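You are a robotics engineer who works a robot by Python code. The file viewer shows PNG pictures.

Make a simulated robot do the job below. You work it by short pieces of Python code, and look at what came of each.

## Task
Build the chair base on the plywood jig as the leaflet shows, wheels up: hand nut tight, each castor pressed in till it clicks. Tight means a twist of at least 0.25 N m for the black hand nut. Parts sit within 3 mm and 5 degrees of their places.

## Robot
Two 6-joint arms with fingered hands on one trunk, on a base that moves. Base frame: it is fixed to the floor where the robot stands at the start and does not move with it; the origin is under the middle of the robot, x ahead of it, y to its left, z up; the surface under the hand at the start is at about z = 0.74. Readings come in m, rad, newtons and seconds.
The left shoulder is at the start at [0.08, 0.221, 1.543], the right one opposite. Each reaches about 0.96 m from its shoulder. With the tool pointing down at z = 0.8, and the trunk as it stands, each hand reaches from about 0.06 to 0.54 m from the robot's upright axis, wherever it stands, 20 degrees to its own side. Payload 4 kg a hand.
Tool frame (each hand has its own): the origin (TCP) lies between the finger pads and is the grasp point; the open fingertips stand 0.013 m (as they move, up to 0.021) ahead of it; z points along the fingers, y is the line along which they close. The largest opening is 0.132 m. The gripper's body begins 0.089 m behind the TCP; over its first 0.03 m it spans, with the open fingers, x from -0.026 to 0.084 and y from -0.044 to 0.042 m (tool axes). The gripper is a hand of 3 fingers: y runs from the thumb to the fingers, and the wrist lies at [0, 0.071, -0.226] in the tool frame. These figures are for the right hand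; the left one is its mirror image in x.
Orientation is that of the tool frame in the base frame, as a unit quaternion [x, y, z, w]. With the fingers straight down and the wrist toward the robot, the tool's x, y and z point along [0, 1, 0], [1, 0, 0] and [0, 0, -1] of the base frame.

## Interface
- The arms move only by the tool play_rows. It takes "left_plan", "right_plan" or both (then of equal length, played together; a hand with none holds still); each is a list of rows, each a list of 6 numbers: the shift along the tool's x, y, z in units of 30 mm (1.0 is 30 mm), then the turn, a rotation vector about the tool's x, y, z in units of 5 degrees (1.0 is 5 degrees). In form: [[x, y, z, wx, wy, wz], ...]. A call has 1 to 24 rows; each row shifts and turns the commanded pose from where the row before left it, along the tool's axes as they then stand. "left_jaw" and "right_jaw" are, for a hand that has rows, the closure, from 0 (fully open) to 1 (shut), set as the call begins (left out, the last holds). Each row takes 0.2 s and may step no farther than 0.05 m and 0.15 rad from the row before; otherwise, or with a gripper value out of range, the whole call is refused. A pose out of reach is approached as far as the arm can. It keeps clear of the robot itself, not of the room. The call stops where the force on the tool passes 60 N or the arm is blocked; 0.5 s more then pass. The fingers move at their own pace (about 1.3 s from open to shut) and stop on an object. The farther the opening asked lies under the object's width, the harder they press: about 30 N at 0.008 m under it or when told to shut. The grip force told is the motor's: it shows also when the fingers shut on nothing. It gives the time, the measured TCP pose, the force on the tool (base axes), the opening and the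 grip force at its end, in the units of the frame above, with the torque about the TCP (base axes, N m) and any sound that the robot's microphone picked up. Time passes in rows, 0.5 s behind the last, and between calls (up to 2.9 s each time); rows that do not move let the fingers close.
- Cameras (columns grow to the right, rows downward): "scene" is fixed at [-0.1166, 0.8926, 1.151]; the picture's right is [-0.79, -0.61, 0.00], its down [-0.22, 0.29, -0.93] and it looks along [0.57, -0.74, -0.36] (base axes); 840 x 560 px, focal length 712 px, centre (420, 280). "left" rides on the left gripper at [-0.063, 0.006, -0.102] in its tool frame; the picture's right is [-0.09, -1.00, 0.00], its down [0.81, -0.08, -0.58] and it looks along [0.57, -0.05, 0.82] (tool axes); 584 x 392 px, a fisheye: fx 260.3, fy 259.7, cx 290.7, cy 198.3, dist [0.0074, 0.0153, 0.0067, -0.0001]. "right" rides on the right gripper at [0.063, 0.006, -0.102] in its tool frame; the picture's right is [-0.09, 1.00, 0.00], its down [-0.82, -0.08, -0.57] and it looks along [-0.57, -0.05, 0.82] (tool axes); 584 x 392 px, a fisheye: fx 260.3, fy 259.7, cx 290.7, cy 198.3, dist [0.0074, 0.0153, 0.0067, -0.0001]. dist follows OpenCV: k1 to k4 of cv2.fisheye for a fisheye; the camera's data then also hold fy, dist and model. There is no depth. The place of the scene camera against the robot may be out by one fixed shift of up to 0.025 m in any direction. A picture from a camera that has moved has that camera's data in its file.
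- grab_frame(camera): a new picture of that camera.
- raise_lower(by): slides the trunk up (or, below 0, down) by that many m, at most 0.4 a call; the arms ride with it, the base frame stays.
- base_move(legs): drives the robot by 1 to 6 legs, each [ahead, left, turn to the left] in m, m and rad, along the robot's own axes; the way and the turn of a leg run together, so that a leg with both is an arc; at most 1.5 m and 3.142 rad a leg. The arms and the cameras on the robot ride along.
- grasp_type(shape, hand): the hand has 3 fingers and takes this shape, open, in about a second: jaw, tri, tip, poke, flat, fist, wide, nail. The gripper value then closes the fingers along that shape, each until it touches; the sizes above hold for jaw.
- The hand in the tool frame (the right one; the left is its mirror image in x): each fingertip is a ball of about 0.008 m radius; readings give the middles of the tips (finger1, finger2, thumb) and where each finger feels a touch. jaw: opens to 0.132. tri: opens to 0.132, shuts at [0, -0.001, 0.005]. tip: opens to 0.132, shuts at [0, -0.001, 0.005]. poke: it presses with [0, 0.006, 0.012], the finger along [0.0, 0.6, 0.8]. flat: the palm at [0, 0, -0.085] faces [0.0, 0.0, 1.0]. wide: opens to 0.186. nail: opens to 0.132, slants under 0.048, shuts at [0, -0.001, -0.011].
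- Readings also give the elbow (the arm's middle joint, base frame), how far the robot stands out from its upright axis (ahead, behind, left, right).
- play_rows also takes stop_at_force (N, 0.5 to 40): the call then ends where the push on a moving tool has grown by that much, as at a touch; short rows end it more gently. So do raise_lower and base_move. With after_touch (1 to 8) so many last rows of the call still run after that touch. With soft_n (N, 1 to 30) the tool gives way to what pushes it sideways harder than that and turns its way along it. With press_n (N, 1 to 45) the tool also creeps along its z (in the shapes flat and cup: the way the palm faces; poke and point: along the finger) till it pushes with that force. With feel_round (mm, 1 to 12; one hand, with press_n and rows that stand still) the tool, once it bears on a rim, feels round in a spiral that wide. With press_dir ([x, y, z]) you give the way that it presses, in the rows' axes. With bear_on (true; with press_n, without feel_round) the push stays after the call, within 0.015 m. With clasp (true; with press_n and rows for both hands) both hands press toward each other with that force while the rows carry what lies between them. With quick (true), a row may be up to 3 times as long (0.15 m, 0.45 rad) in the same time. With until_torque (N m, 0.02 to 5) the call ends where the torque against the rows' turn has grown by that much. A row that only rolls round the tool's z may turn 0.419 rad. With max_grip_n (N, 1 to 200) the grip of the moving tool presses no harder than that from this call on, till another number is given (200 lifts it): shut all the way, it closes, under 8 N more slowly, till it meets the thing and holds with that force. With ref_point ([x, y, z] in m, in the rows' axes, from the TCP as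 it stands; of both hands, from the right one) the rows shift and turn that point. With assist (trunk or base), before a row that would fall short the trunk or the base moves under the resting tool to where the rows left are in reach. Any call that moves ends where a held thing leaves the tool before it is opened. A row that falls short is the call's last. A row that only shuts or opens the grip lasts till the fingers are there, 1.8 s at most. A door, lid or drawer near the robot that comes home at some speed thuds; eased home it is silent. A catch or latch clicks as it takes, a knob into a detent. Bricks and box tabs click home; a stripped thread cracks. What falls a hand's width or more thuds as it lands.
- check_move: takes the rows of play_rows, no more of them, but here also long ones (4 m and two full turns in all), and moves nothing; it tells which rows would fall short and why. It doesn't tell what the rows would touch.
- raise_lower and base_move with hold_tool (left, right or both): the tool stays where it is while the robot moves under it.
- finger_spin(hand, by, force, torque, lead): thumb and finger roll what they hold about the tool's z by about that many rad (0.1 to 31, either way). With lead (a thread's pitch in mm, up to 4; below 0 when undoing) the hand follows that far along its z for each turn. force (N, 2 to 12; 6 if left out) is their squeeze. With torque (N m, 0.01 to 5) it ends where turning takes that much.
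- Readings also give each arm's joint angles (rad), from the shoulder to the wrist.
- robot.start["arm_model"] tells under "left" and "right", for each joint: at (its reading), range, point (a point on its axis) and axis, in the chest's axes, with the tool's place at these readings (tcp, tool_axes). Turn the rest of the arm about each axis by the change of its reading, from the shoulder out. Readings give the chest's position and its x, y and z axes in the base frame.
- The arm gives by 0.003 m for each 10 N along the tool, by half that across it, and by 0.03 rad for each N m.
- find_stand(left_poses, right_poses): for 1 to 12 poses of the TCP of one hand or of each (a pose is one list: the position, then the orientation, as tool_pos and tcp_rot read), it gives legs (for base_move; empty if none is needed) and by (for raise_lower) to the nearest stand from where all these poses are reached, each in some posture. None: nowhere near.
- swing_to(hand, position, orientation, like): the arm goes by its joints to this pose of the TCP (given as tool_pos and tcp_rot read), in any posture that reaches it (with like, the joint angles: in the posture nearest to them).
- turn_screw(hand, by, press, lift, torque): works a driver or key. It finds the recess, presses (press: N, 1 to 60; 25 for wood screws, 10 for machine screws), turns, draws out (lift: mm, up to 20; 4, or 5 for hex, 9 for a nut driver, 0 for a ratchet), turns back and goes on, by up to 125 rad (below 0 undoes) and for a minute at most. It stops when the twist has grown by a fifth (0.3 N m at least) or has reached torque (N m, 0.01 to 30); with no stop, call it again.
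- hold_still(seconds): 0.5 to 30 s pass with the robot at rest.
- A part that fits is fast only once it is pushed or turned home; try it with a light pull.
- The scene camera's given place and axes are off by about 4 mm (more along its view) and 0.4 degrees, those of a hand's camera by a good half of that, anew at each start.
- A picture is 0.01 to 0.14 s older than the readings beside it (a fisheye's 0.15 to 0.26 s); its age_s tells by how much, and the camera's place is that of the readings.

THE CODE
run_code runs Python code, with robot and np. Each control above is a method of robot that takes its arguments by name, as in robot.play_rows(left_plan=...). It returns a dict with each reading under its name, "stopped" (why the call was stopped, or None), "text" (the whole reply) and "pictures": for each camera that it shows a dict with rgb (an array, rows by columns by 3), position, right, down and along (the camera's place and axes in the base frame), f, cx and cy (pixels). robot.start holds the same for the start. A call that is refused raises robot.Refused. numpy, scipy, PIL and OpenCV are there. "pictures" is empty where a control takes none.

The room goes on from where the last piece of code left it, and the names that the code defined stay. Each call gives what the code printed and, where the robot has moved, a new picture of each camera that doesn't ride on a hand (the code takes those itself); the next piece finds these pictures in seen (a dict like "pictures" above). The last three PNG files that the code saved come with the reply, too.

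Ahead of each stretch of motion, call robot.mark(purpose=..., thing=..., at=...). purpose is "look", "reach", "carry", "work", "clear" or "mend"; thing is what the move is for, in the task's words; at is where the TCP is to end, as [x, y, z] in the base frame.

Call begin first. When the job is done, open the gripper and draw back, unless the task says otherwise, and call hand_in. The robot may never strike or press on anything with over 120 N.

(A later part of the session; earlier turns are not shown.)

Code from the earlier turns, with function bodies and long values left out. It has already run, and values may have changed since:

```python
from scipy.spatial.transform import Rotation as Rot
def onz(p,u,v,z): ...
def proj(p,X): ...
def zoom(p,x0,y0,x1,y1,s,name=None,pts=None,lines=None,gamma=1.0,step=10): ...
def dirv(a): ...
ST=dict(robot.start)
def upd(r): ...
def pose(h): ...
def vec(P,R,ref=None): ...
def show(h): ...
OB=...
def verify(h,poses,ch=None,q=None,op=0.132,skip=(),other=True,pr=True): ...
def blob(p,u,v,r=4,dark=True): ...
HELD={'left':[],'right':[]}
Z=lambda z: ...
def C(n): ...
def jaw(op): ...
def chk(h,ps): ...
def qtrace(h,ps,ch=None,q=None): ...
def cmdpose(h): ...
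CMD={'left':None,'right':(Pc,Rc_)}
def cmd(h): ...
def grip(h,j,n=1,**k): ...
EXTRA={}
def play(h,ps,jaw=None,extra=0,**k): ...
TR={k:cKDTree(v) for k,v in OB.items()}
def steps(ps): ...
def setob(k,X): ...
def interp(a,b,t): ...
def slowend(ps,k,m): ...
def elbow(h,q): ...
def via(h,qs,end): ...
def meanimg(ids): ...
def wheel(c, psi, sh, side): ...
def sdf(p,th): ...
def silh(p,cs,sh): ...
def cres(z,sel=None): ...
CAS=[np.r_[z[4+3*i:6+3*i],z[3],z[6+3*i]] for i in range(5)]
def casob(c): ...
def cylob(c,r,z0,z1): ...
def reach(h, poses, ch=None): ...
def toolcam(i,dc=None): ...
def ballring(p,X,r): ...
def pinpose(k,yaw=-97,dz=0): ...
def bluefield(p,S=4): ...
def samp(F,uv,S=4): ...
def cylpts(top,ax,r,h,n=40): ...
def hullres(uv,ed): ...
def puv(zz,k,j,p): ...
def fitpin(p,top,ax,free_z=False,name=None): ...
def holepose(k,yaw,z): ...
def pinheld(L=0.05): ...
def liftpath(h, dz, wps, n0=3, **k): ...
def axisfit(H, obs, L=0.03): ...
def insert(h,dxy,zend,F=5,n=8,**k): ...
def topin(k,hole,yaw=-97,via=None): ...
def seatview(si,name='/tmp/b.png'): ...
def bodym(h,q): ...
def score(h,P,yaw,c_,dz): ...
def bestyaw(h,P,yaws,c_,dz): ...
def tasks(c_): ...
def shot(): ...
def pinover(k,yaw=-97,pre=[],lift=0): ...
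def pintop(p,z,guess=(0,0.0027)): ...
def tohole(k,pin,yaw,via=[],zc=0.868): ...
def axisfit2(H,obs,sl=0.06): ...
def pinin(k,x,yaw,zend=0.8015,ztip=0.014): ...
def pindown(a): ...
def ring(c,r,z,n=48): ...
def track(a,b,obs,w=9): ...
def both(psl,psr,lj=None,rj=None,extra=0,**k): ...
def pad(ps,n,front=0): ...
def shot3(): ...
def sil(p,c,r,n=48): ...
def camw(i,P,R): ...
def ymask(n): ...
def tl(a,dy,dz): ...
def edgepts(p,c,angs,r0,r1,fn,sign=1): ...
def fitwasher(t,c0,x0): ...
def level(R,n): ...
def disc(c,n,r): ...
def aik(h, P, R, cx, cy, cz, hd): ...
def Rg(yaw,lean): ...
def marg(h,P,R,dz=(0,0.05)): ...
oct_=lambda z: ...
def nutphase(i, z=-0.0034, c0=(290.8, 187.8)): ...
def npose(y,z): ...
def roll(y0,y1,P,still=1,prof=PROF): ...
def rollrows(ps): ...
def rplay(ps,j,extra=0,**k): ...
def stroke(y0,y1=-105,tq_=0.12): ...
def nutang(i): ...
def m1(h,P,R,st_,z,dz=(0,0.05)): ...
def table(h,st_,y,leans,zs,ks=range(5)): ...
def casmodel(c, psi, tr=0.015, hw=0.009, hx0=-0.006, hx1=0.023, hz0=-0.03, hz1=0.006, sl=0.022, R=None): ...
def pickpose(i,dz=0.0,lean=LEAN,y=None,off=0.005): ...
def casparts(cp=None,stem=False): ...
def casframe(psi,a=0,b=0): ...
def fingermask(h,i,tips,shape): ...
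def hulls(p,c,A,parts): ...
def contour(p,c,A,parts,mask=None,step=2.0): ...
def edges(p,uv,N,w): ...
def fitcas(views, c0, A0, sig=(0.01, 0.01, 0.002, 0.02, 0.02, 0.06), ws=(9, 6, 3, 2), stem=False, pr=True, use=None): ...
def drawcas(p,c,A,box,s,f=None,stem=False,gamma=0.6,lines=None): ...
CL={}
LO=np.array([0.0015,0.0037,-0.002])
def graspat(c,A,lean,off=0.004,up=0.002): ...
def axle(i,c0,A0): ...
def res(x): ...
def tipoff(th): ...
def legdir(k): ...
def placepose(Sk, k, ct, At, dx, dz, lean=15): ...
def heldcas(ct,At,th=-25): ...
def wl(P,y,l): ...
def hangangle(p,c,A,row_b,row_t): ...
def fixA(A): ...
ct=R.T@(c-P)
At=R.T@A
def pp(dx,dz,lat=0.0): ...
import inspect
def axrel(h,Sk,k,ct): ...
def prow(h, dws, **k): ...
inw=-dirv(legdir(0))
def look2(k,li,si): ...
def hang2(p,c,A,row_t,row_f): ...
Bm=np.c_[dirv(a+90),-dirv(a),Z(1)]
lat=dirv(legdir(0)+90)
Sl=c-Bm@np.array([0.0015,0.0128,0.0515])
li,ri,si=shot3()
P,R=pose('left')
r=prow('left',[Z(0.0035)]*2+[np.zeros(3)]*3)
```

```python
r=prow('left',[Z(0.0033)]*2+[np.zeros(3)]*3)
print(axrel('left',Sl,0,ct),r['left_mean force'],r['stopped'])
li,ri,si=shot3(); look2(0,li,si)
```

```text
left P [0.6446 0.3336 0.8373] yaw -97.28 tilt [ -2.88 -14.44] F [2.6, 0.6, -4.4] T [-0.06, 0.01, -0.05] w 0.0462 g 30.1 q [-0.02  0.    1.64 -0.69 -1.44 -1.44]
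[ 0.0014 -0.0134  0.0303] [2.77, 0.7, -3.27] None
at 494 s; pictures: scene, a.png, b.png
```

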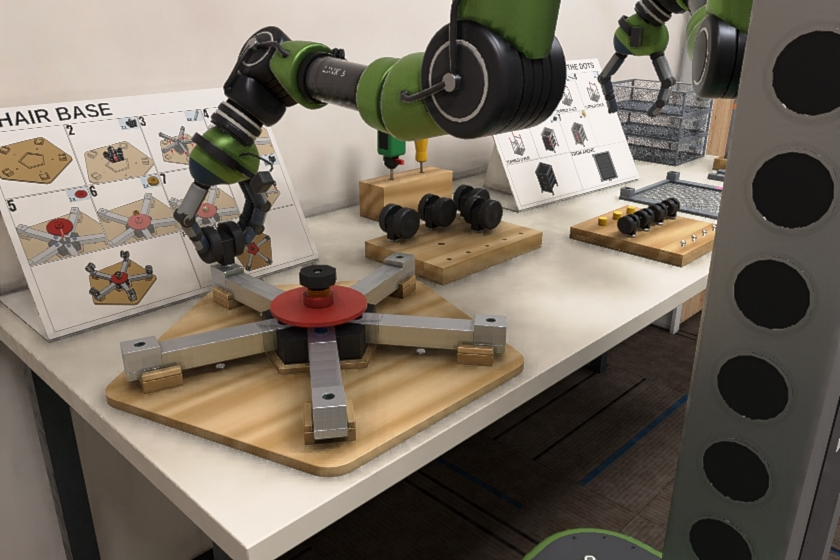

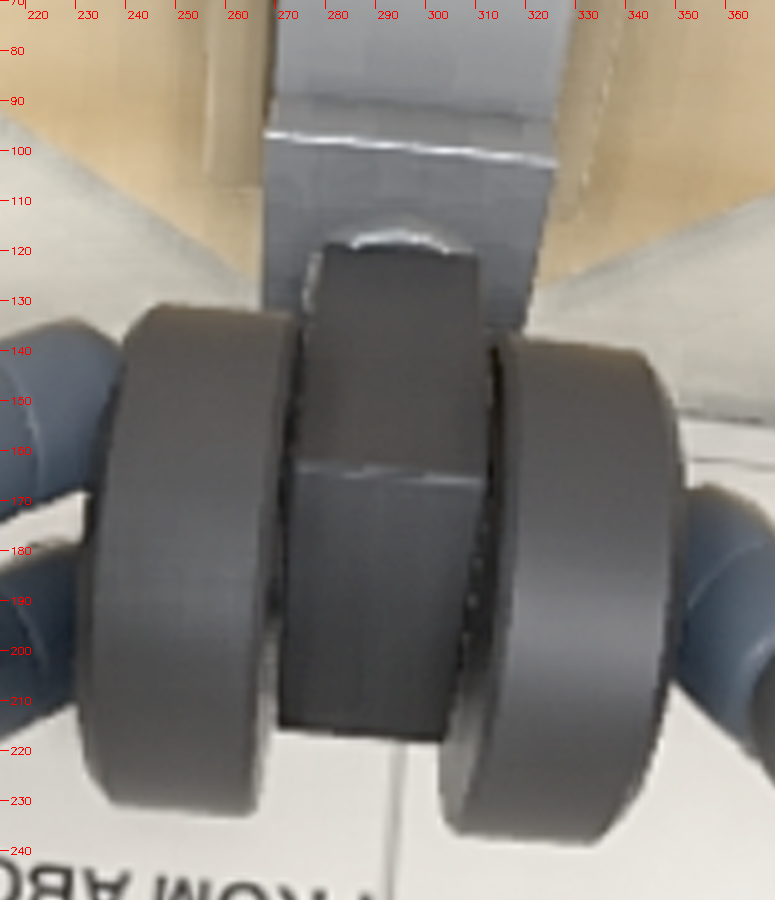

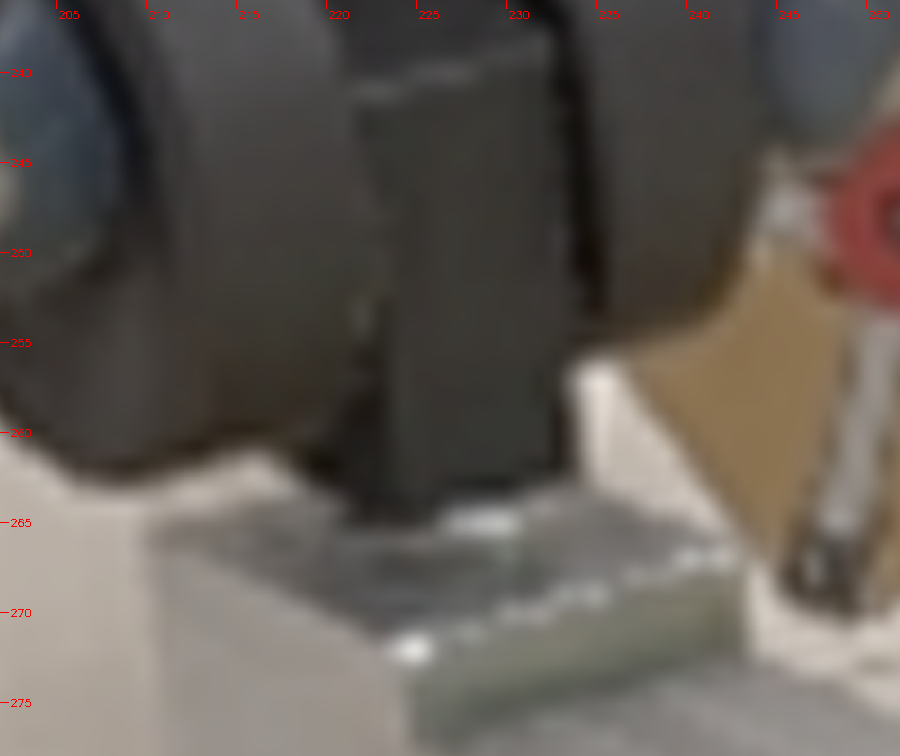

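```python
import linecache
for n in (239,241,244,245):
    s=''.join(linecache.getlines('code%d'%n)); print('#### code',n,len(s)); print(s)
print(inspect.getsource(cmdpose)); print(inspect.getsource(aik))
print(CAS); print({i:(CL[i][0].round(4),np.degrees(np.arctan2(CL[i][1][1,0],CL[i][1][0,0])).round(1)) for i in CL})
print(list(OB))
table('left',(0.08,0.125,0),-187,(0,15,30),(1.446,1.52,1.58),ks=(1,3,4))
table('left',(0.08,0.22,-10),-187,(0,15),(1.446,1.52,1.58),ks=(1,3,4))
```

```text
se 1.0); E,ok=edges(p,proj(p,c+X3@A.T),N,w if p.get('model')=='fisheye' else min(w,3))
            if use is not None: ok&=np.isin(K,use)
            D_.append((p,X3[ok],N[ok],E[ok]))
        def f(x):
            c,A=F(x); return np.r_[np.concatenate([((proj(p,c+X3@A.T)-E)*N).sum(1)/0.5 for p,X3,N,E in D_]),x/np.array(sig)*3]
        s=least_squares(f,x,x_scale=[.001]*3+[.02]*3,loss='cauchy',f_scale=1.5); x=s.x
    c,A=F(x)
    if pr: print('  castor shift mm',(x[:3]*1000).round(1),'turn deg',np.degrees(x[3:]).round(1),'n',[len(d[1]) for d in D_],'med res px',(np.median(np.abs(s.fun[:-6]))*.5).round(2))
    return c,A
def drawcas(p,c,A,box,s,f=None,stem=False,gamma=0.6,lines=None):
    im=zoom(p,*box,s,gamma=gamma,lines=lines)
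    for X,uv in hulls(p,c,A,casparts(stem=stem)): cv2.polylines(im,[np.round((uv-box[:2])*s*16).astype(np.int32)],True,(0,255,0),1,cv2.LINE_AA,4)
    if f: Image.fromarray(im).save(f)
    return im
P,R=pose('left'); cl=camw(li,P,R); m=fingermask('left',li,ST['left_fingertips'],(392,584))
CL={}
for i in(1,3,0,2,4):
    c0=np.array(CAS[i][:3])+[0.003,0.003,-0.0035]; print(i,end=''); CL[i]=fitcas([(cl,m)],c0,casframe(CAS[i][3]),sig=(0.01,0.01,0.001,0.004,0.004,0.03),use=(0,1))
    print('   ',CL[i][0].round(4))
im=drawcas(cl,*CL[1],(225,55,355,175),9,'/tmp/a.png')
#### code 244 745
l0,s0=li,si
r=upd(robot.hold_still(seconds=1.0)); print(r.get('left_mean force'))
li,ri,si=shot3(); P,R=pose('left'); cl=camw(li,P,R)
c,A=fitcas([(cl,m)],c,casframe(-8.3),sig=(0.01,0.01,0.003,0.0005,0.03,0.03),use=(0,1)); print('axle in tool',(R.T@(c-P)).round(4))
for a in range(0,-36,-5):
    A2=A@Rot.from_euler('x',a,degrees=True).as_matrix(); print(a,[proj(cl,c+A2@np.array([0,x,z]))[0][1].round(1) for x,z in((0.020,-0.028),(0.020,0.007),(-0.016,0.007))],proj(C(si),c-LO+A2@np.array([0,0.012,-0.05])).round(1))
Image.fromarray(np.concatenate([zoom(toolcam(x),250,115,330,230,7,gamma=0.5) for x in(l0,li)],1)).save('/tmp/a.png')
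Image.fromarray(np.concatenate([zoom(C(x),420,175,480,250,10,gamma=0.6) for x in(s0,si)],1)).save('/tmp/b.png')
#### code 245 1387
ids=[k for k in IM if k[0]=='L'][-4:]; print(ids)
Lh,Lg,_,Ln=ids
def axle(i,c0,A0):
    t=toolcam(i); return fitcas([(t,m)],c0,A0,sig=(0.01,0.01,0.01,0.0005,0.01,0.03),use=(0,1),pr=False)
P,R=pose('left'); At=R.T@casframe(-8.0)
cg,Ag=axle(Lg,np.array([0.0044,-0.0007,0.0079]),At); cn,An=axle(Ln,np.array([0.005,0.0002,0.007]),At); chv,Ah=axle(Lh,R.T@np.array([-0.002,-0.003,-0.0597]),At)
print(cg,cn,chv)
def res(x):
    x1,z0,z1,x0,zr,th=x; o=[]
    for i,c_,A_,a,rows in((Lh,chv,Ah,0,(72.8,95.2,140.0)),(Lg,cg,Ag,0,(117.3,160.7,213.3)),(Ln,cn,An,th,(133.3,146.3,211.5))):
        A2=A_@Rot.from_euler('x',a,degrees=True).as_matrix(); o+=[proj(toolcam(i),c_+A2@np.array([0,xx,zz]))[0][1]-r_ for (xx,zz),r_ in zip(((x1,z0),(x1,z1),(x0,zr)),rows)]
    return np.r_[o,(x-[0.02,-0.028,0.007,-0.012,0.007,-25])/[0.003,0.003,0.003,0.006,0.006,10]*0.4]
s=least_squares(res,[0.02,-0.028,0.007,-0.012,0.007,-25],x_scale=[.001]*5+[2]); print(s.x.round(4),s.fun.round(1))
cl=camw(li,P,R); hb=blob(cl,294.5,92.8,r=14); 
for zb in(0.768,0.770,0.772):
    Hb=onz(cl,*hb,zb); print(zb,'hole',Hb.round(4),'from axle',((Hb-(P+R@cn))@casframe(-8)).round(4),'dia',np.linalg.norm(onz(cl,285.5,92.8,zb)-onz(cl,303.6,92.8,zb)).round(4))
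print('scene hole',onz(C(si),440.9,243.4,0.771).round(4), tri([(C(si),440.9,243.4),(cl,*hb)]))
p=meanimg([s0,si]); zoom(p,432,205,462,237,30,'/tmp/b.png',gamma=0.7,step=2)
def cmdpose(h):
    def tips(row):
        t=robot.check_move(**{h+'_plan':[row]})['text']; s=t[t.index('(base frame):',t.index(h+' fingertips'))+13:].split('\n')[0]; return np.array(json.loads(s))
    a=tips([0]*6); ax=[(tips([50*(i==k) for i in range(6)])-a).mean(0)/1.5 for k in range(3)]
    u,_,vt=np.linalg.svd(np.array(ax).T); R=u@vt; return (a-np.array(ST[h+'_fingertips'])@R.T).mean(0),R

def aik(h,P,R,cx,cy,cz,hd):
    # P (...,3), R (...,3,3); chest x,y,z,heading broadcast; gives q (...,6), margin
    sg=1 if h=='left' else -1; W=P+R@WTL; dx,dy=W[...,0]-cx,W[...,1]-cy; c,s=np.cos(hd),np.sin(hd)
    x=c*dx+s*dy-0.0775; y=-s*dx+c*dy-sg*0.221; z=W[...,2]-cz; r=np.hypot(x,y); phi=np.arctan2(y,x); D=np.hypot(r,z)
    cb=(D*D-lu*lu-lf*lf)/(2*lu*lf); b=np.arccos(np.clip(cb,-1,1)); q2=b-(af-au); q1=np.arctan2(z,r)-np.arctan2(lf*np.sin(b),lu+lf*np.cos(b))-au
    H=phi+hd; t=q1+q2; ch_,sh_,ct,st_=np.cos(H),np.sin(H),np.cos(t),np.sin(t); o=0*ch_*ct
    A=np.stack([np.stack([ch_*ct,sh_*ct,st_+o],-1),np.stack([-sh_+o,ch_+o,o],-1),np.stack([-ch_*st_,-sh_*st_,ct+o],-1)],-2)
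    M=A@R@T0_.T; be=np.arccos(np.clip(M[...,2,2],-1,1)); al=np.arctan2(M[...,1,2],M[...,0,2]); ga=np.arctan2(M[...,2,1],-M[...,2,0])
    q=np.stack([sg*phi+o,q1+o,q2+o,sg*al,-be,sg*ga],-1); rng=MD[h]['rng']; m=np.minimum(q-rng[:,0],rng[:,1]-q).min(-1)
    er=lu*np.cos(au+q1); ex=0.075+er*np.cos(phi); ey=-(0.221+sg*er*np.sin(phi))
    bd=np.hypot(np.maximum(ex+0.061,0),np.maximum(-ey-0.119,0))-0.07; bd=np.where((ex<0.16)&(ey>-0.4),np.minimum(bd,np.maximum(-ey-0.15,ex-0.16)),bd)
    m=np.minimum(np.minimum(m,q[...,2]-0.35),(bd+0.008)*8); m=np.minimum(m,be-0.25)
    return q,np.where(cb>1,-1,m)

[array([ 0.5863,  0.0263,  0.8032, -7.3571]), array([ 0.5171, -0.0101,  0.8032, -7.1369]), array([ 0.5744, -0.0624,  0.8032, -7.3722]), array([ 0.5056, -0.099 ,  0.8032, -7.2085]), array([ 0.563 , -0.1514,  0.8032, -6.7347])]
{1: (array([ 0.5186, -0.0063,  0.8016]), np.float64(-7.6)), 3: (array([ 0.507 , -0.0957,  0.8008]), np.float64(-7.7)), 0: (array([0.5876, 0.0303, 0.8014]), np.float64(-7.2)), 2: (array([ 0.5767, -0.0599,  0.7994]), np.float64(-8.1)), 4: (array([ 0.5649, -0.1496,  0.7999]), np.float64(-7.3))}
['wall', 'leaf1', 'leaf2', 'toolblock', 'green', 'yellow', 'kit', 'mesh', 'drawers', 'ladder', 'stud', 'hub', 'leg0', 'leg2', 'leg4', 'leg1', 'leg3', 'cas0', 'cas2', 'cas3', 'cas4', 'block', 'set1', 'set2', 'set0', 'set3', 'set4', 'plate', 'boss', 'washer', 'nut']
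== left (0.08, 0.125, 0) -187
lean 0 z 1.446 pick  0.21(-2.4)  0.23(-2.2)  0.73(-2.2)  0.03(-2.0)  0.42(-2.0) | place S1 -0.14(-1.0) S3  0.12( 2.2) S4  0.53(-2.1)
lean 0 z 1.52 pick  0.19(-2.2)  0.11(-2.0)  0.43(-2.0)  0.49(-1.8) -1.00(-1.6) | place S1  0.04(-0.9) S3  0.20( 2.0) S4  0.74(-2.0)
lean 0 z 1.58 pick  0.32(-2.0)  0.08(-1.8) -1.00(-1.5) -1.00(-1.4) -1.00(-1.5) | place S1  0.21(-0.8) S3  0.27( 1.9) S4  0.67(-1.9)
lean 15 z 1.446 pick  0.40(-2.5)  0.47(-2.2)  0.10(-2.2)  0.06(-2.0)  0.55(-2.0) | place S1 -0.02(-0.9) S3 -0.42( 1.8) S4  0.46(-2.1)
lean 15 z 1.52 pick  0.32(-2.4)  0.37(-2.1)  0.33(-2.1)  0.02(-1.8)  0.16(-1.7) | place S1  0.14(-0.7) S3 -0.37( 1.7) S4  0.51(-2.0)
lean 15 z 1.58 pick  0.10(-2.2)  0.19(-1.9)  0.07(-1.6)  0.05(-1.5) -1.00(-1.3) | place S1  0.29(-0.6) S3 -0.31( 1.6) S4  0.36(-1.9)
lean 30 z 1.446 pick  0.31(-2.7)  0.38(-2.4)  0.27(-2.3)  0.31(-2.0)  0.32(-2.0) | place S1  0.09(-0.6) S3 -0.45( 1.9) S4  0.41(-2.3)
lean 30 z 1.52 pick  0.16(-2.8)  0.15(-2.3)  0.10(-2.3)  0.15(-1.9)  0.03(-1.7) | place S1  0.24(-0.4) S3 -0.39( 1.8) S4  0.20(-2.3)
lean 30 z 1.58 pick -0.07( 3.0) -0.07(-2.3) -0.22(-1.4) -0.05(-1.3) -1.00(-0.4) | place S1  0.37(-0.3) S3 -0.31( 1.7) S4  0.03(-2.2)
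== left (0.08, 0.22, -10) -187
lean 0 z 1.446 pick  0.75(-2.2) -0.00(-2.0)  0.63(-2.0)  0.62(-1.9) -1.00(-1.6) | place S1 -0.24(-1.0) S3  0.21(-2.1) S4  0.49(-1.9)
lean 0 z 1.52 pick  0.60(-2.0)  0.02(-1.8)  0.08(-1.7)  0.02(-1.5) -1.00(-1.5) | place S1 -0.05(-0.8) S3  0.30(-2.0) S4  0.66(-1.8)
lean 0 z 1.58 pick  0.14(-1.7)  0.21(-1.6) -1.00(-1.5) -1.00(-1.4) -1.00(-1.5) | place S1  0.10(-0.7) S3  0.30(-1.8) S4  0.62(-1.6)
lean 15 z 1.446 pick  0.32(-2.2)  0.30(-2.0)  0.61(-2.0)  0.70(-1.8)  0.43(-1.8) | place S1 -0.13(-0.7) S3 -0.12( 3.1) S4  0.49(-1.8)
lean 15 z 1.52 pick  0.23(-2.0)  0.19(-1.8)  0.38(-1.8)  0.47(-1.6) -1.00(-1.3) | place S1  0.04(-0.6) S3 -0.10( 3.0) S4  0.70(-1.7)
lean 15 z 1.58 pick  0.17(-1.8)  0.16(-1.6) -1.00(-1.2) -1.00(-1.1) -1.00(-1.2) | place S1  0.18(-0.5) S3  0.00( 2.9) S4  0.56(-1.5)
at 494 s; pictures: none, as the robot has not moved
```

```python
P,R=pose('left'); cam=camw(li,P,R); m=fingermask('left',li,ST['left_fingertips'],(392,584))
c,A=fitcas([(cam,m)],P+R@ct,fixA(R@At),sig=(0.01,0.01,0.01,0.0005,0.02,0.03),use=(0,1)); A=fixA(A); print('axle in tool',(R.T@(c-P)).round(4),ct,'axis',A[:,0].round(3))
zoom(cam,255,80,335,150,11,'a.png')
for z in(0.798,0.800,0.802,0.804):
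    g1,g2=[onz(cam,*uv,z) for uv in((268,96.3),(326,102))]
    hole=(g1+g2)/2-0.0171*inw
    print(z,'W',np.linalg.norm(g1-g2).round(4),'axle-hole',(Bm.T@(c-hole)).round(4),'hole',hole.round(4))
print('from look pose',[onz(C('L38'),290.2,111.6,z).round(4) for z in(0.800,0.802)])
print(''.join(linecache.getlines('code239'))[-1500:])
```

```text
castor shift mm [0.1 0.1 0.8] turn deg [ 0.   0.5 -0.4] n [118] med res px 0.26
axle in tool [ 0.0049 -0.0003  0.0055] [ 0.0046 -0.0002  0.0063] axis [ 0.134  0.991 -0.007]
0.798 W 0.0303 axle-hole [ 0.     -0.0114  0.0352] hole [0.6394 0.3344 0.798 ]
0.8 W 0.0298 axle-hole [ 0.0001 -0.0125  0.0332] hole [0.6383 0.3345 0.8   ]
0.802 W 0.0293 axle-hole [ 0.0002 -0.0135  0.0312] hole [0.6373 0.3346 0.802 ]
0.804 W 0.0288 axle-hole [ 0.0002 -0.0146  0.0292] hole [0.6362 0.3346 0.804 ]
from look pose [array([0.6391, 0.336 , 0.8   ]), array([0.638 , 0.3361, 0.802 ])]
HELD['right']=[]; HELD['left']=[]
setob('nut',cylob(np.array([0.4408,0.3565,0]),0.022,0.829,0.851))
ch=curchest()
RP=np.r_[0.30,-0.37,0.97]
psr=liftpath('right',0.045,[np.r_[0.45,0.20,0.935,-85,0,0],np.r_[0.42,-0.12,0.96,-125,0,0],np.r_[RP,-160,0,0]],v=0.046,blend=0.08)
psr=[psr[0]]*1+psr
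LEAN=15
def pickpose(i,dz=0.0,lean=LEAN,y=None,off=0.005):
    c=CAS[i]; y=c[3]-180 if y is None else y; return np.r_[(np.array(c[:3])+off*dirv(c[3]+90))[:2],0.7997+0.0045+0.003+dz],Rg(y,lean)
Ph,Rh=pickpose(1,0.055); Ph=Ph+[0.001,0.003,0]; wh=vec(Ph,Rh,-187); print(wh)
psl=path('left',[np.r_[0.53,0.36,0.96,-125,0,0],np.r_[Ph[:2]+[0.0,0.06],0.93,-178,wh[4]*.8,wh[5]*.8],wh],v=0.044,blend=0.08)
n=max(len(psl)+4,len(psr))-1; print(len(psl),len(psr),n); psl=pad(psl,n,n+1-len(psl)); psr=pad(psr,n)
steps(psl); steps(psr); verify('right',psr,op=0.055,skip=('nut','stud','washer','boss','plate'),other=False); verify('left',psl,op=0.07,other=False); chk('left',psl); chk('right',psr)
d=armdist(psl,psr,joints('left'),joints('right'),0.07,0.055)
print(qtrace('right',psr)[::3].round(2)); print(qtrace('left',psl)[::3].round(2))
at 494 s; pictures: a.png
```

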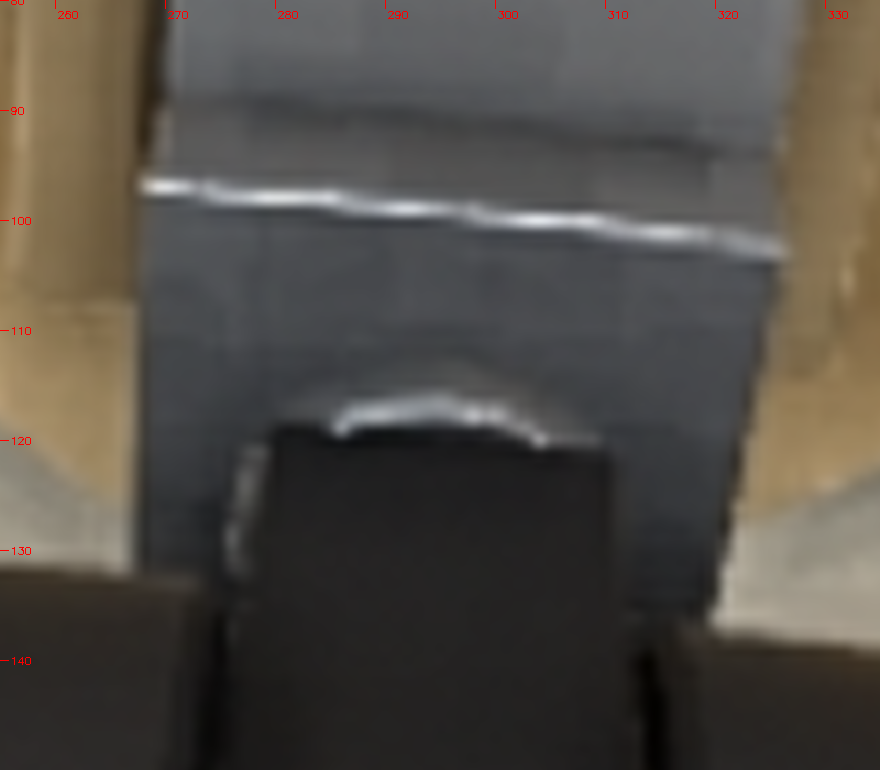

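```python
def seatob(k):
    S=np.array(EXTRA['S%d'%k]); a=legdir(k); c_=S+0.012*dirv(a)+Z(0.030); A_=casframe(a+90)
    X=[c_+A_@[w,rr*np.cos(t),rr*np.sin(t)] for w in np.linspace(-0.0246,0.0246,9) for t in np.linspace(0,2*np.pi,30,endpoint=False) for rr in((0.0245,) if abs(w)<0.024 else(0.0245,0.016,0.008))]
    setob('seat%d'%k,np.array(X))
seatob(0); HELD['left']=[]
CMD['left']=None
Ph,Rh=graspat(*CL[0],15,off=0.0,up=0.002); Ph=Ph+Z(0.05); wh=vec(Ph,Rh,-187); print(wh)
ps=liftpath('left',0.04,[wl([0.625,0.2,0.895],-135,15),wl([Ph[0],Ph[1]+0.02,0.885],-181,15),wh],v=0.044,blend=0.05); ps=[ps[0]]+ps
steps(ps); verify('left',[(P-LO,R) for P,R in ps[4:]],op=0.066); verify('left',[(P-LO,R) for P,R in ps],op=0.066,skip=('seat0',)); ok=chk('left',ps); print(qtrace('left',ps)[::2].round(2))
```

```text
[   0.5873    0.0315    0.8578 -187.1608  -14.883     1.8698]
max step 0.025 m 0.124 rad
left 14 rows; ikerr 0.0000 margin (0.49, 5, 14) dq 0.10 clear (0.012, 'seat0', 'thumb', 1) other arm 0.263 qend [-0.5   0.05  1.64 -0.16 -0.97 -2.51]
left 18 rows; ikerr 0.0000 margin (0.47, 4, 4) dq 0.10 clear (0.022, 'cas0', 'ftip', 18) other arm 0.263 qend [-0.5   0.05  1.64 -0.16 -0.97 -2.51]
every row is in reach
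[[-0.02  0.01  1.63 -0.69 -1.43 -1.44]
 [-0.02  0.01  1.65 -0.69 -1.45 -1.45]
 [-0.02  0.01  1.75 -0.68 -1.52 -1.51]
 [-0.1  -0.01  1.79 -0.66 -1.47 -1.63]
 [-0.19 -0.03  1.82 -0.61 -1.39 -1.76]
 [-0.28 -0.04  1.84 -0.55 -1.3  -1.9 ]
 [-0.35 -0.03  1.83 -0.47 -1.22 -2.06]
 [-0.42 -0.01  1.8  -0.36 -1.14 -2.23]
 [-0.47  0.02  1.74 -0.22 -1.05 -2.42]
 [-0.49  0.05  1.64 -0.15 -0.96 -2.52]]
at 494 s; pictures: scene
```

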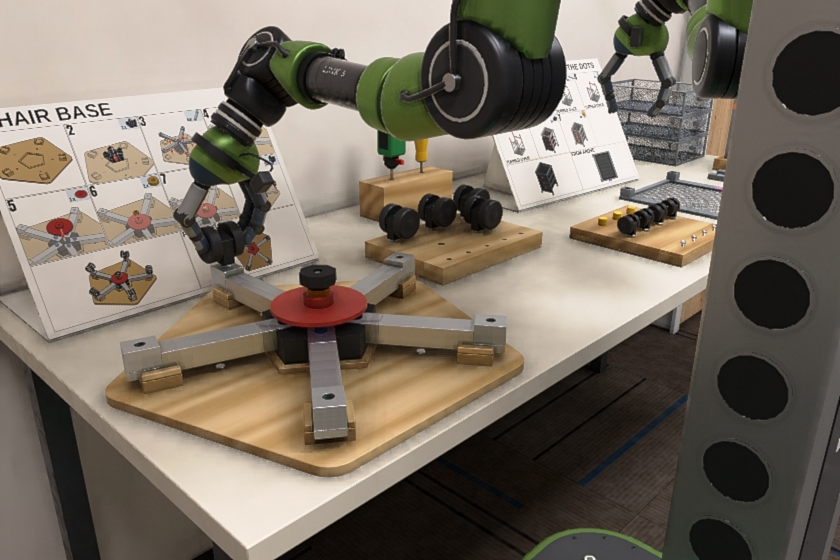

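```python
robot.mark(purpose='clear',thing='seated castor',at=ps[4][0].round(4).tolist())
r=grip('left',jaw(0.066))
robot.mark(purpose='reach',thing='castor',at=Ph.round(4).tolist())
r=play('left',ps[1:],extra=2)
li,ri,si=shot3(); P,R=pose('left'); cl=camw(li,P,R); m=fingermask('left',li,ST['left_fingertips'],(392,584))
CL[0]=fitcas([(cl,m)],*CL[0],sig=(0.01,0.01,0.001,0.004,0.004,0.03),use=(0,1)); print(CL[0][0].round(4))
drawcas(cl,*CL[0],(215,45,370,200),7,'a.png'); zoom(C(si),190,200,270,300,10,'b.png',gamma=0.7)
```

```text
left P [0.6447 0.3331 0.8372] yaw -97.17 tilt [ -2.65 -14.68] F [-0.3, 0.7, -0.6] T [0.01, 0.03, -0.01] w 0.0651 g 0.1 q [-0.03  0.    1.63 -0.7  -1.44 -1.43]
  tips [[-0.0118, 0.0399, 0.0054], [0.0118, 0.0412, 0.0045], [0.0006, -0.0428, 0.0034]] touch None
left P [0.5882 0.0325 0.859 ] yaw -186.95 tilt [-14.97   1.64] F [0.3, 0.4, 0.2] T [-0.02, -0.01, 0.01] w 0.0652 g 0.1 q [-0.5   0.04  1.65 -0.16 -0.96 -2.51]
  meas-cmd mm [0.9 1.  1.2] deg [ 0.21 -0.08 -0.23]
  joint err mrad [ 2.2 -1.6  4.7 -2.1 -0.1  2.2] last moves [ -46.   50. -143.  143.  143. -198.]
  castor shift mm [ 0.8 -0.1  0.2] turn deg [ 0.   0.  -0.6] n [135] med res px 0.31
[0.5885 0.0302 0.8016]
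at 500 s; pictures: scene, a.png, b.png
```

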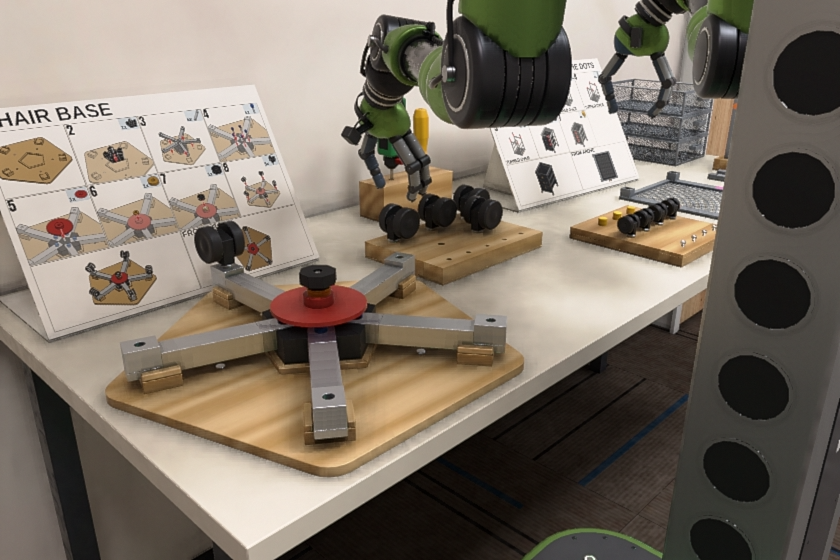

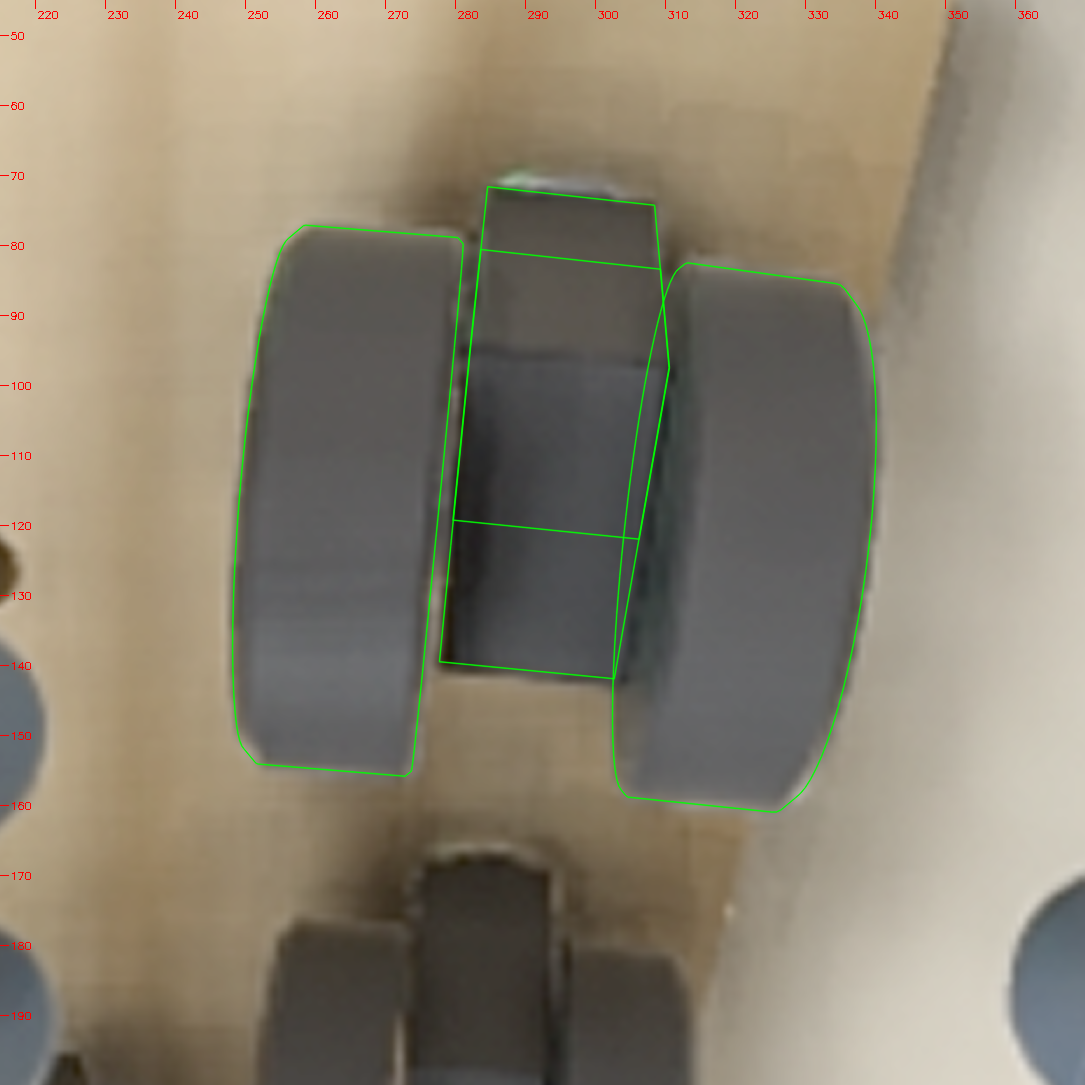

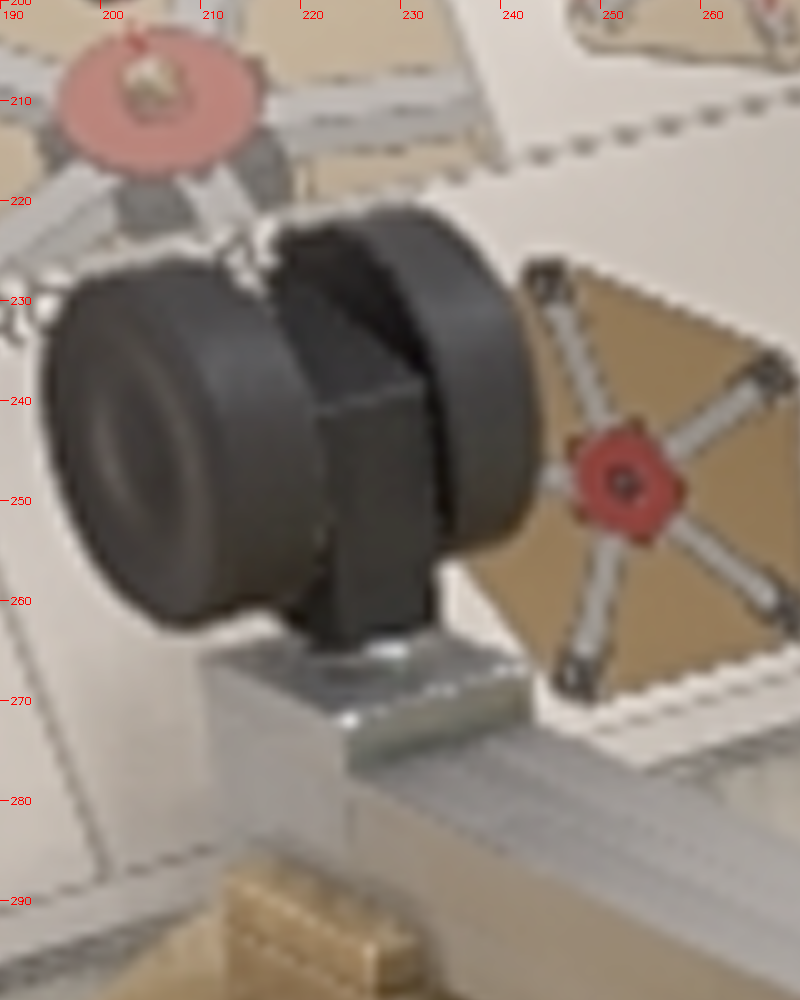

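```python
def takecas(h,i,cA,lean,off=0.0,up=-0.0015):
    Pg,Rg_=graspat(*cA,lean,off,up); Pc,Rc_=cmd(h); Pg=Pg+(Pc-pose(h)[0])*0.5
    ps=[cmd(h)]+[(np.r_[Pc[:2]+(Pg-Pc)[:2]*min(1,f*2.2),Pc[2]+(Pg-Pc)[2]*f],interp((Pc,Rc_),(Pg,Rg_),min(1,f*2))[1]) for f in(0.15,0.45,0.75,0.93,1)]
    q,em,mm,w=verify(h,[(P-LO*(h=='left'),R) for P,R in ps],op=0.066,skip=('cas%d'%i,)); assert chk(h,ps) and w[0]>0.001
    robot.mark(purpose='reach',thing='castor',at=Pg.round(4).tolist())
    r=play(h,ps); assert not r['stopped'] and r.get(h+'_touch') is None,r.get(h+'_touch')
    r=grip(h,1.0,n=2,max_grip_n=200); OB.pop('cas%d'%i,None); TR.pop('cas%d'%i,None); return r
def inhand(h,i,c0,A0,sig=(0.01,0.01,0.01,0.0005,0.02,0.03)):
    P,R=pose(h); cam=camw(i,P,R); m=fingermask(h,i,ST[h+'_fingertips'],(392,584))
    c,A=fitcas([(cam,m)],c0,fixA(A0),sig=sig,use=(0,1)); A=fixA(A); ct=R.T@(c-P); At=R.T@A
    print('  axle',c.round(4),'in tool',ct.round(4),'axis',A[:,0].round(3)); return cam,c,A,ct,At
r=takecas('left',0,CL[0],15)
li,ri,si=shot3(); cl,c,A,ct,At=inhand('left',li,*CL[0])
drawcas(cl,c,A,(190,70,400,260),5,'a.png')
HELD['left']=heldcas(ct,At,-28)
k=4; Sg=EXTRA['S4']+[0.0,0.004,-0.001]
Ph,Rh=placepose(Sg,4,ct,At,0.012,0.0527+0.024); wh=vec(Ph,Rh,-169); print(wh)
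ps=liftpath('left',0.045,[wl([0.56,0.07,0.885],-182,15),wh],v=0.034,blend=0.05); ps=slowend(ps,2,3)
steps(ps); verify('left',[(P-LO,R) for P,R in ps[3:]],op=0.05); ok=chk('left',ps); print('socket px',proj(camw(li,Ph,Rh),Sg).round(1))
print(np.array([p[0] for p in ps]).round(3))
```

```text
left 5 rows; ikerr 0.0000 margin (0.49, 5, 1) dq 0.05 clear (0.019, 'block', 'ftip', 5) other arm 0.264 qend [-0.5   0.06  1.46 -0.17 -0.81 -2.49]
every row is in reach
left P [0.5892 0.0305 0.8039] yaw -187.77 tilt [-14.69   1.97] F [-0.5, 0.1, 0.7] T [0.0, 0.01, 0.0] w 0.0652 g 0.0 q [-0.49  0.06  1.47 -0.17 -0.81 -2.5 ]
  meas-cmd mm [ 1.5 -0.4  0.1] deg [ 0.03  0.17 -0.06]
  joint err mrad [-0.5  4.6 -4.8 -4.  -0.9  1.5] last moves [  0.   9. -98. -11.  88.  16.]
left P [0.5897 0.0304 0.8034] yaw -187.77 tilt [-14.69   1.97] F [0.3, 0.2, 0.1] T [-0.04, 0.0, 0.01] w 0.0449 g 30.4 q [-0.49  0.06  1.47 -0.17 -0.8  -2.5 ]
  tips [[-0.012, 0.0312, 0.0039], [0.012, 0.0305, 0.0049], [0.0004, -0.0301, 0.0023]] touch [[-0.0122, 0.0262, 0.0042], [0.0111, 0.0256, 0.0048], [0.0002, -0.0239, 0.0035]]
  castor shift mm [ 1.1 -1.2  0.2] turn deg [-0.   0.5 -1.2] n [93] med res px 0.26
  axle [0.5896 0.029  0.8018] in tool [ 0.001  -0.0001  0.0019] axis [ 0.988 -0.157 -0.009]
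[   0.4755    0.1771    0.88   -167.9685  -14.5664   -3.6718]
max step 0.034 m 0.063 rad
left 8 rows; ikerr 0.0000 margin (0.44, 2, 8) dq 0.12 clear (0.025, 'leg4', 'held', 8) other arm 0.264 qend [-0.4  -0.42  2.13 -0.34 -1.04 -2.24]
every row is in reach
socket px [[289.7 116.2]]
[[0.588 0.031 0.804]
 [0.588 0.031 0.812]
 [0.588 0.031 0.828]
 [0.588 0.031 0.849]
 [0.577 0.047 0.863]
 [0.558 0.071 0.877]
 [0.538 0.097 0.883]
 [0.517 0.124 0.882]
 [0.496 0.151 0.881]
 [0.487 0.163 0.881]
 [0.48  0.172 0.88 ]
 [0.476 0.177 0.88 ]]
at 503 s; pictures: scene, a.png
```

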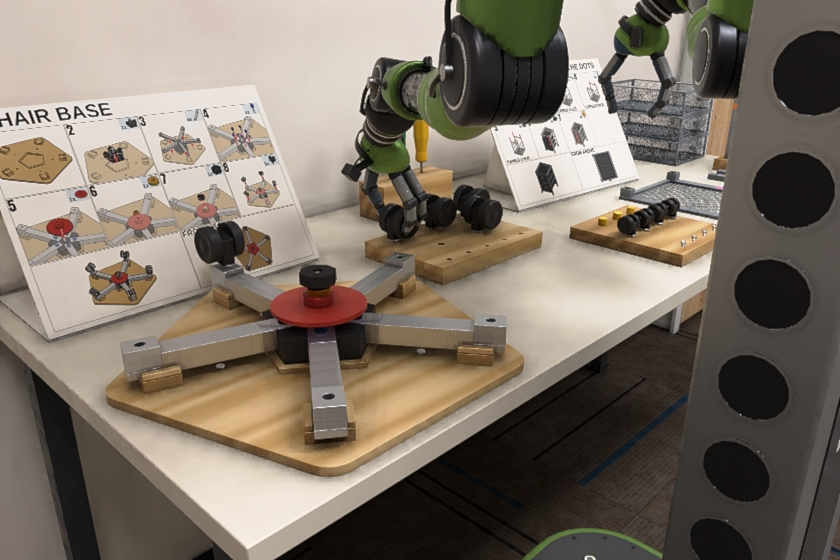

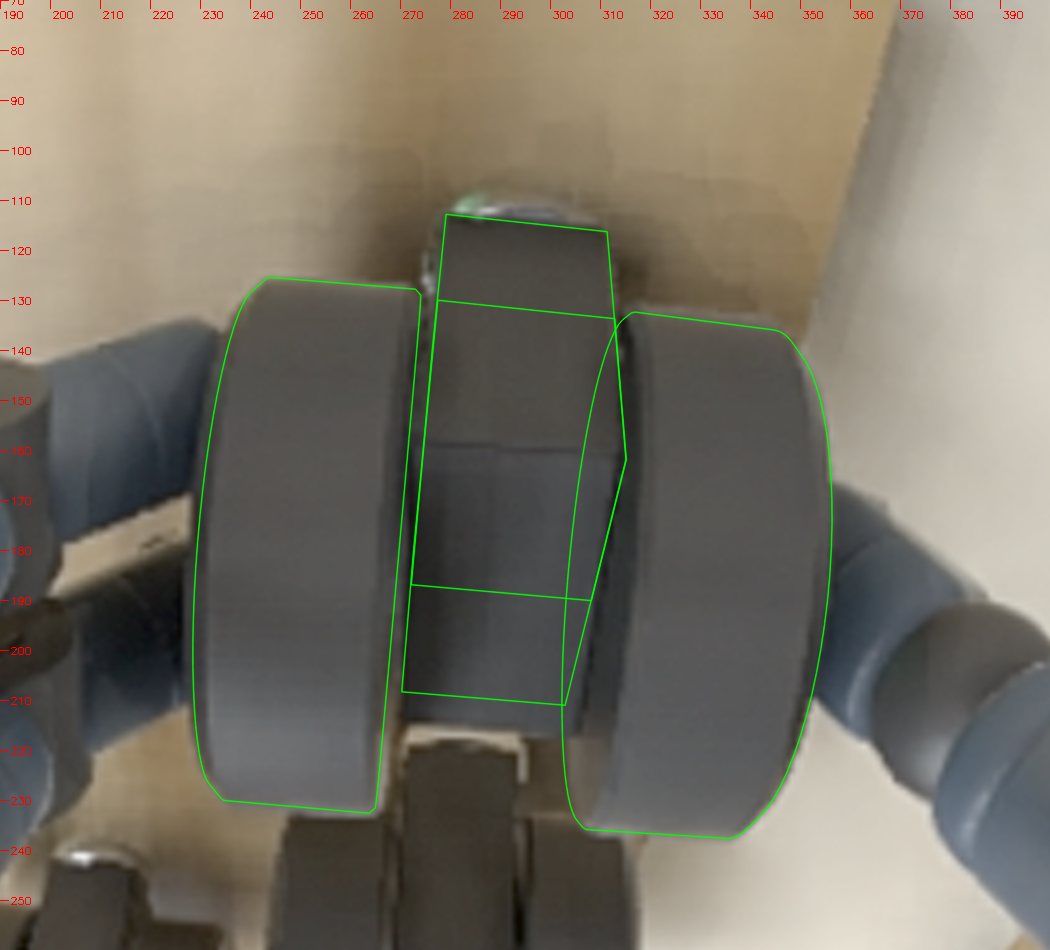

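```python
robot.mark(purpose='carry',thing='castor',at=Ph.round(4).tolist())
r=play('left',ps,extra=2); print(r.get('left_touch'))
li,ri,si=shot3(); P,R=pose('left'); cl,c,A,ct,At=inhand('left',li,P+R@ct,R@At)
zoom(cl,250,75,335,165,11,'a.png',gamma=0.8,pts=[Sg])
u=proj(C(si),np.array([EXTRA['S4']]))[0]; print(u); zoom(C(si),u[0]-30,u[1]-45,u[0]+30,u[1]+12,16,'b.png',gamma=0.8,step=5)
```

```text
left P [0.4756 0.1777 0.8814] yaw -167.88 tilt [-14.61  -3.27] F [-0.5, 0.7, -1.5] T [0.0, 0.0, 0.0] w 0.0446 g 30.2 q [-0.39 -0.43  2.13 -0.33 -1.04 -2.26]
  meas-cmd mm [0.1 0.6 1.4] deg [ 0.09 -0.04  0.4 ]
  joint err mrad [  6.2   3.2   3.7  10.4 -10.6 -10.4] last moves [ 29. -89.  58. -28.  22.  47.]
[[-0.0125, 0.026, 0.0044], [0.0111, 0.0258, 0.0047], [-0.0001, -0.0236, 0.0028]]
  castor shift mm [-0.4  0.5  0.1] turn deg [ 0.  -0.1  1.2] n [129] med res px 0.26
  axle [0.4756 0.1768 0.8799] in tool [0.0005 0.0002 0.0017] axis [ 0.978  0.209 -0.006]
[399.3622 256.7268]
at 506 s; pictures: scene, a.png, b.png
```

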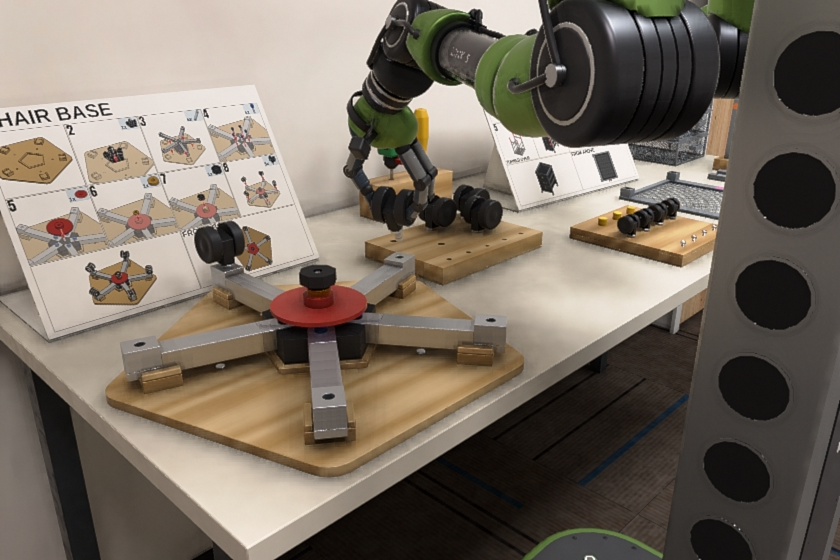

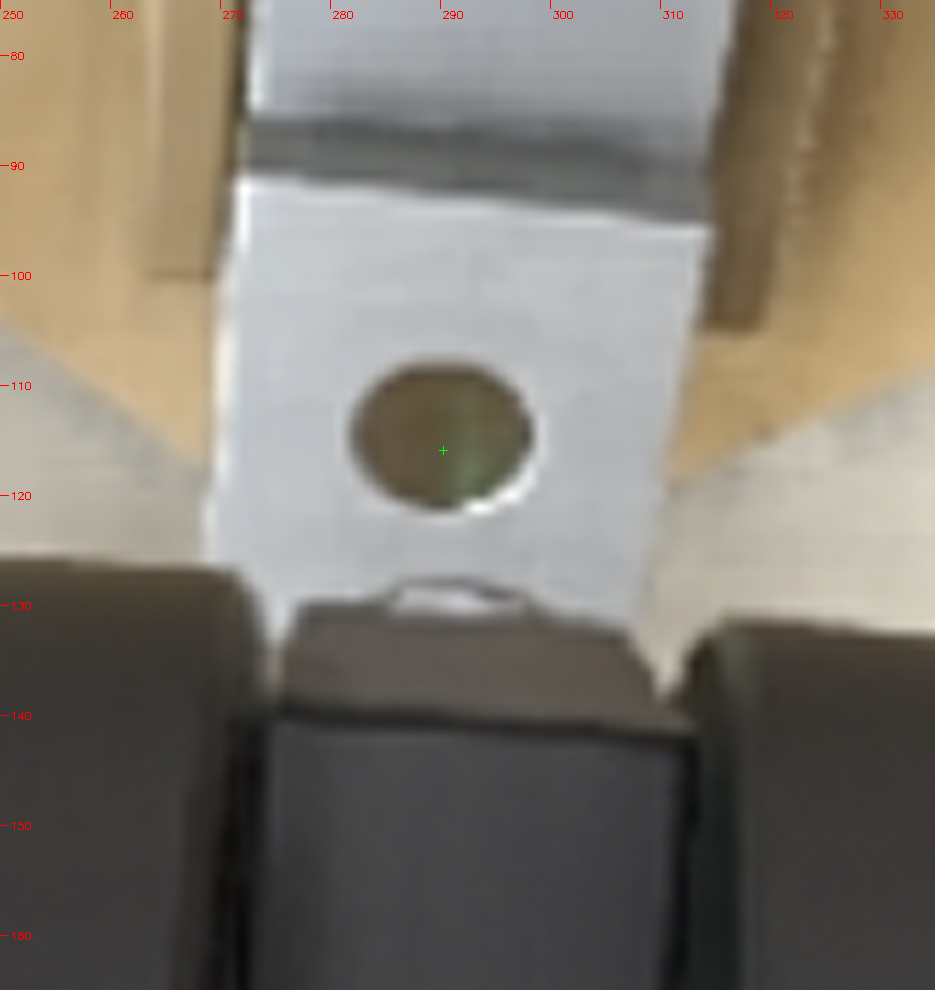

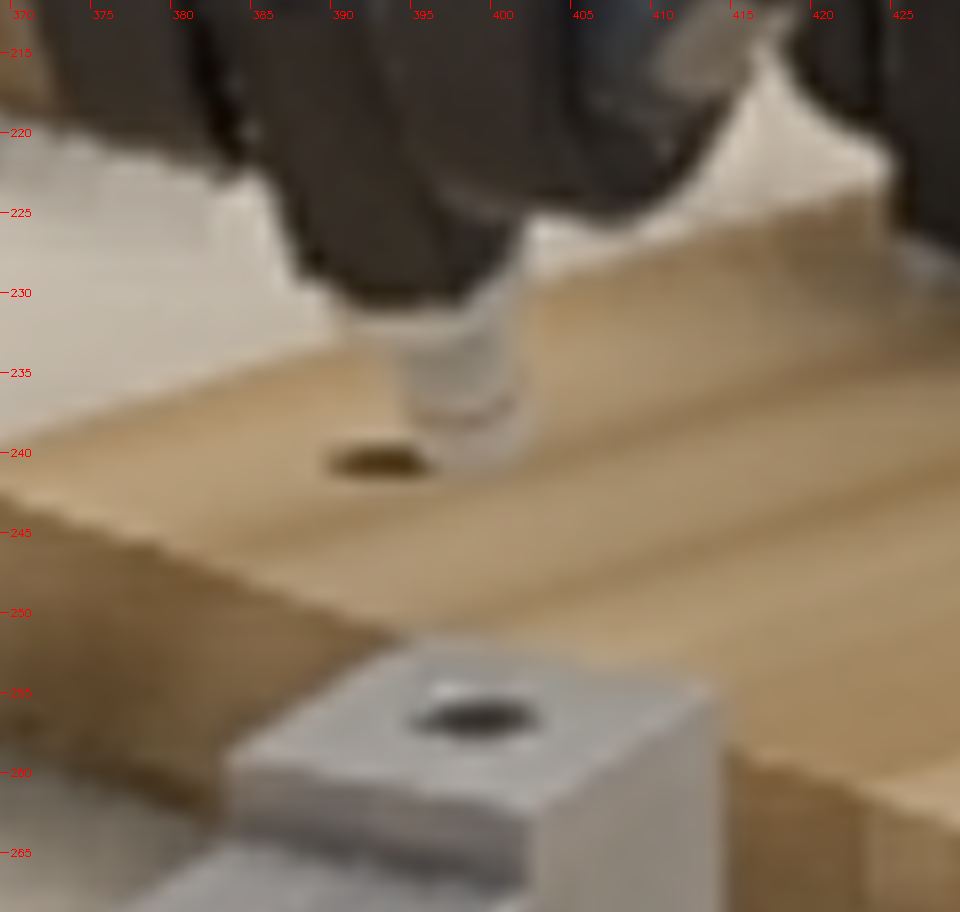

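```python
def basis(k): a=legdir(k); return np.c_[dirv(a+90),-dirv(a),Z(1)]
def measure(k,cl,c,A,rb,rt,hole,e1,e2,zs=(0.800,0.802,0.804)):
    th,rs=hangangle(cl,c,A,rb,rt); print('hang',round(th,1),rs); B=basis(k)
    for z in zs:
        S=onz(cl,*hole,z); g1,g2=onz(cl,*e1,z),onz(cl,*e2,z)
        print(z,S.round(4),'W',np.linalg.norm(g1-g2).round(4),'edge dir',np.degrees(np.arctan2(*(g2-g1)[[1,0]])).round(1),'axle-S',(B.T@(c-S)).round(4),'tip-S',(B.T@(c+A@tipoff(th)-S)).round(4))
    return th
hp=blob(cl,290.1,114.6,r=12); print(hp, legdir(4)+90-360)
th=measure(4,cl,c,A,130.8,141.3,(290.1,114.6),(271.6,91.0),(314.7,95.5))
Sm=onz(C(si),399.2,256.7,0.8027); Sk=onz(cl,290.1,114.6,0.802); off=Sm-Sk; print(off.round(4))
A2=A@Rot.from_euler('x',th,degrees=True).as_matrix()
drawcas(C(si),c+off,A2,(365,180,435,265),12,'b.png',stem=True,gamma=0.7,lines=[ring(Sm,0.006,Sm[2])])
```

```text
(np.float64(290.03), np.float64(114.48)) 10.819999999999993
hang -28.0 [-0.3 -0.5]
0.8 [0.478 0.164 0.8  ] W 0.0298 edge dir 11.4 axle-S [0.     0.013  0.0799] tip-S [ 0.     -0.0001  0.0297]
0.802 [0.4777 0.1652 0.802 ] W 0.0294 edge dir 11.4 axle-S [0.0001 0.0118 0.0779] tip-S [ 0.0001 -0.0014  0.0277]
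0.804 [0.4773 0.1664 0.804 ] W 0.0291 edge dir 11.4 axle-S [0.0002 0.0105 0.0759] tip-S [ 0.0002 -0.0026  0.0257]
[ 0.0007 -0.0052  0.0007]
at 506 s; pictures: b.png
```

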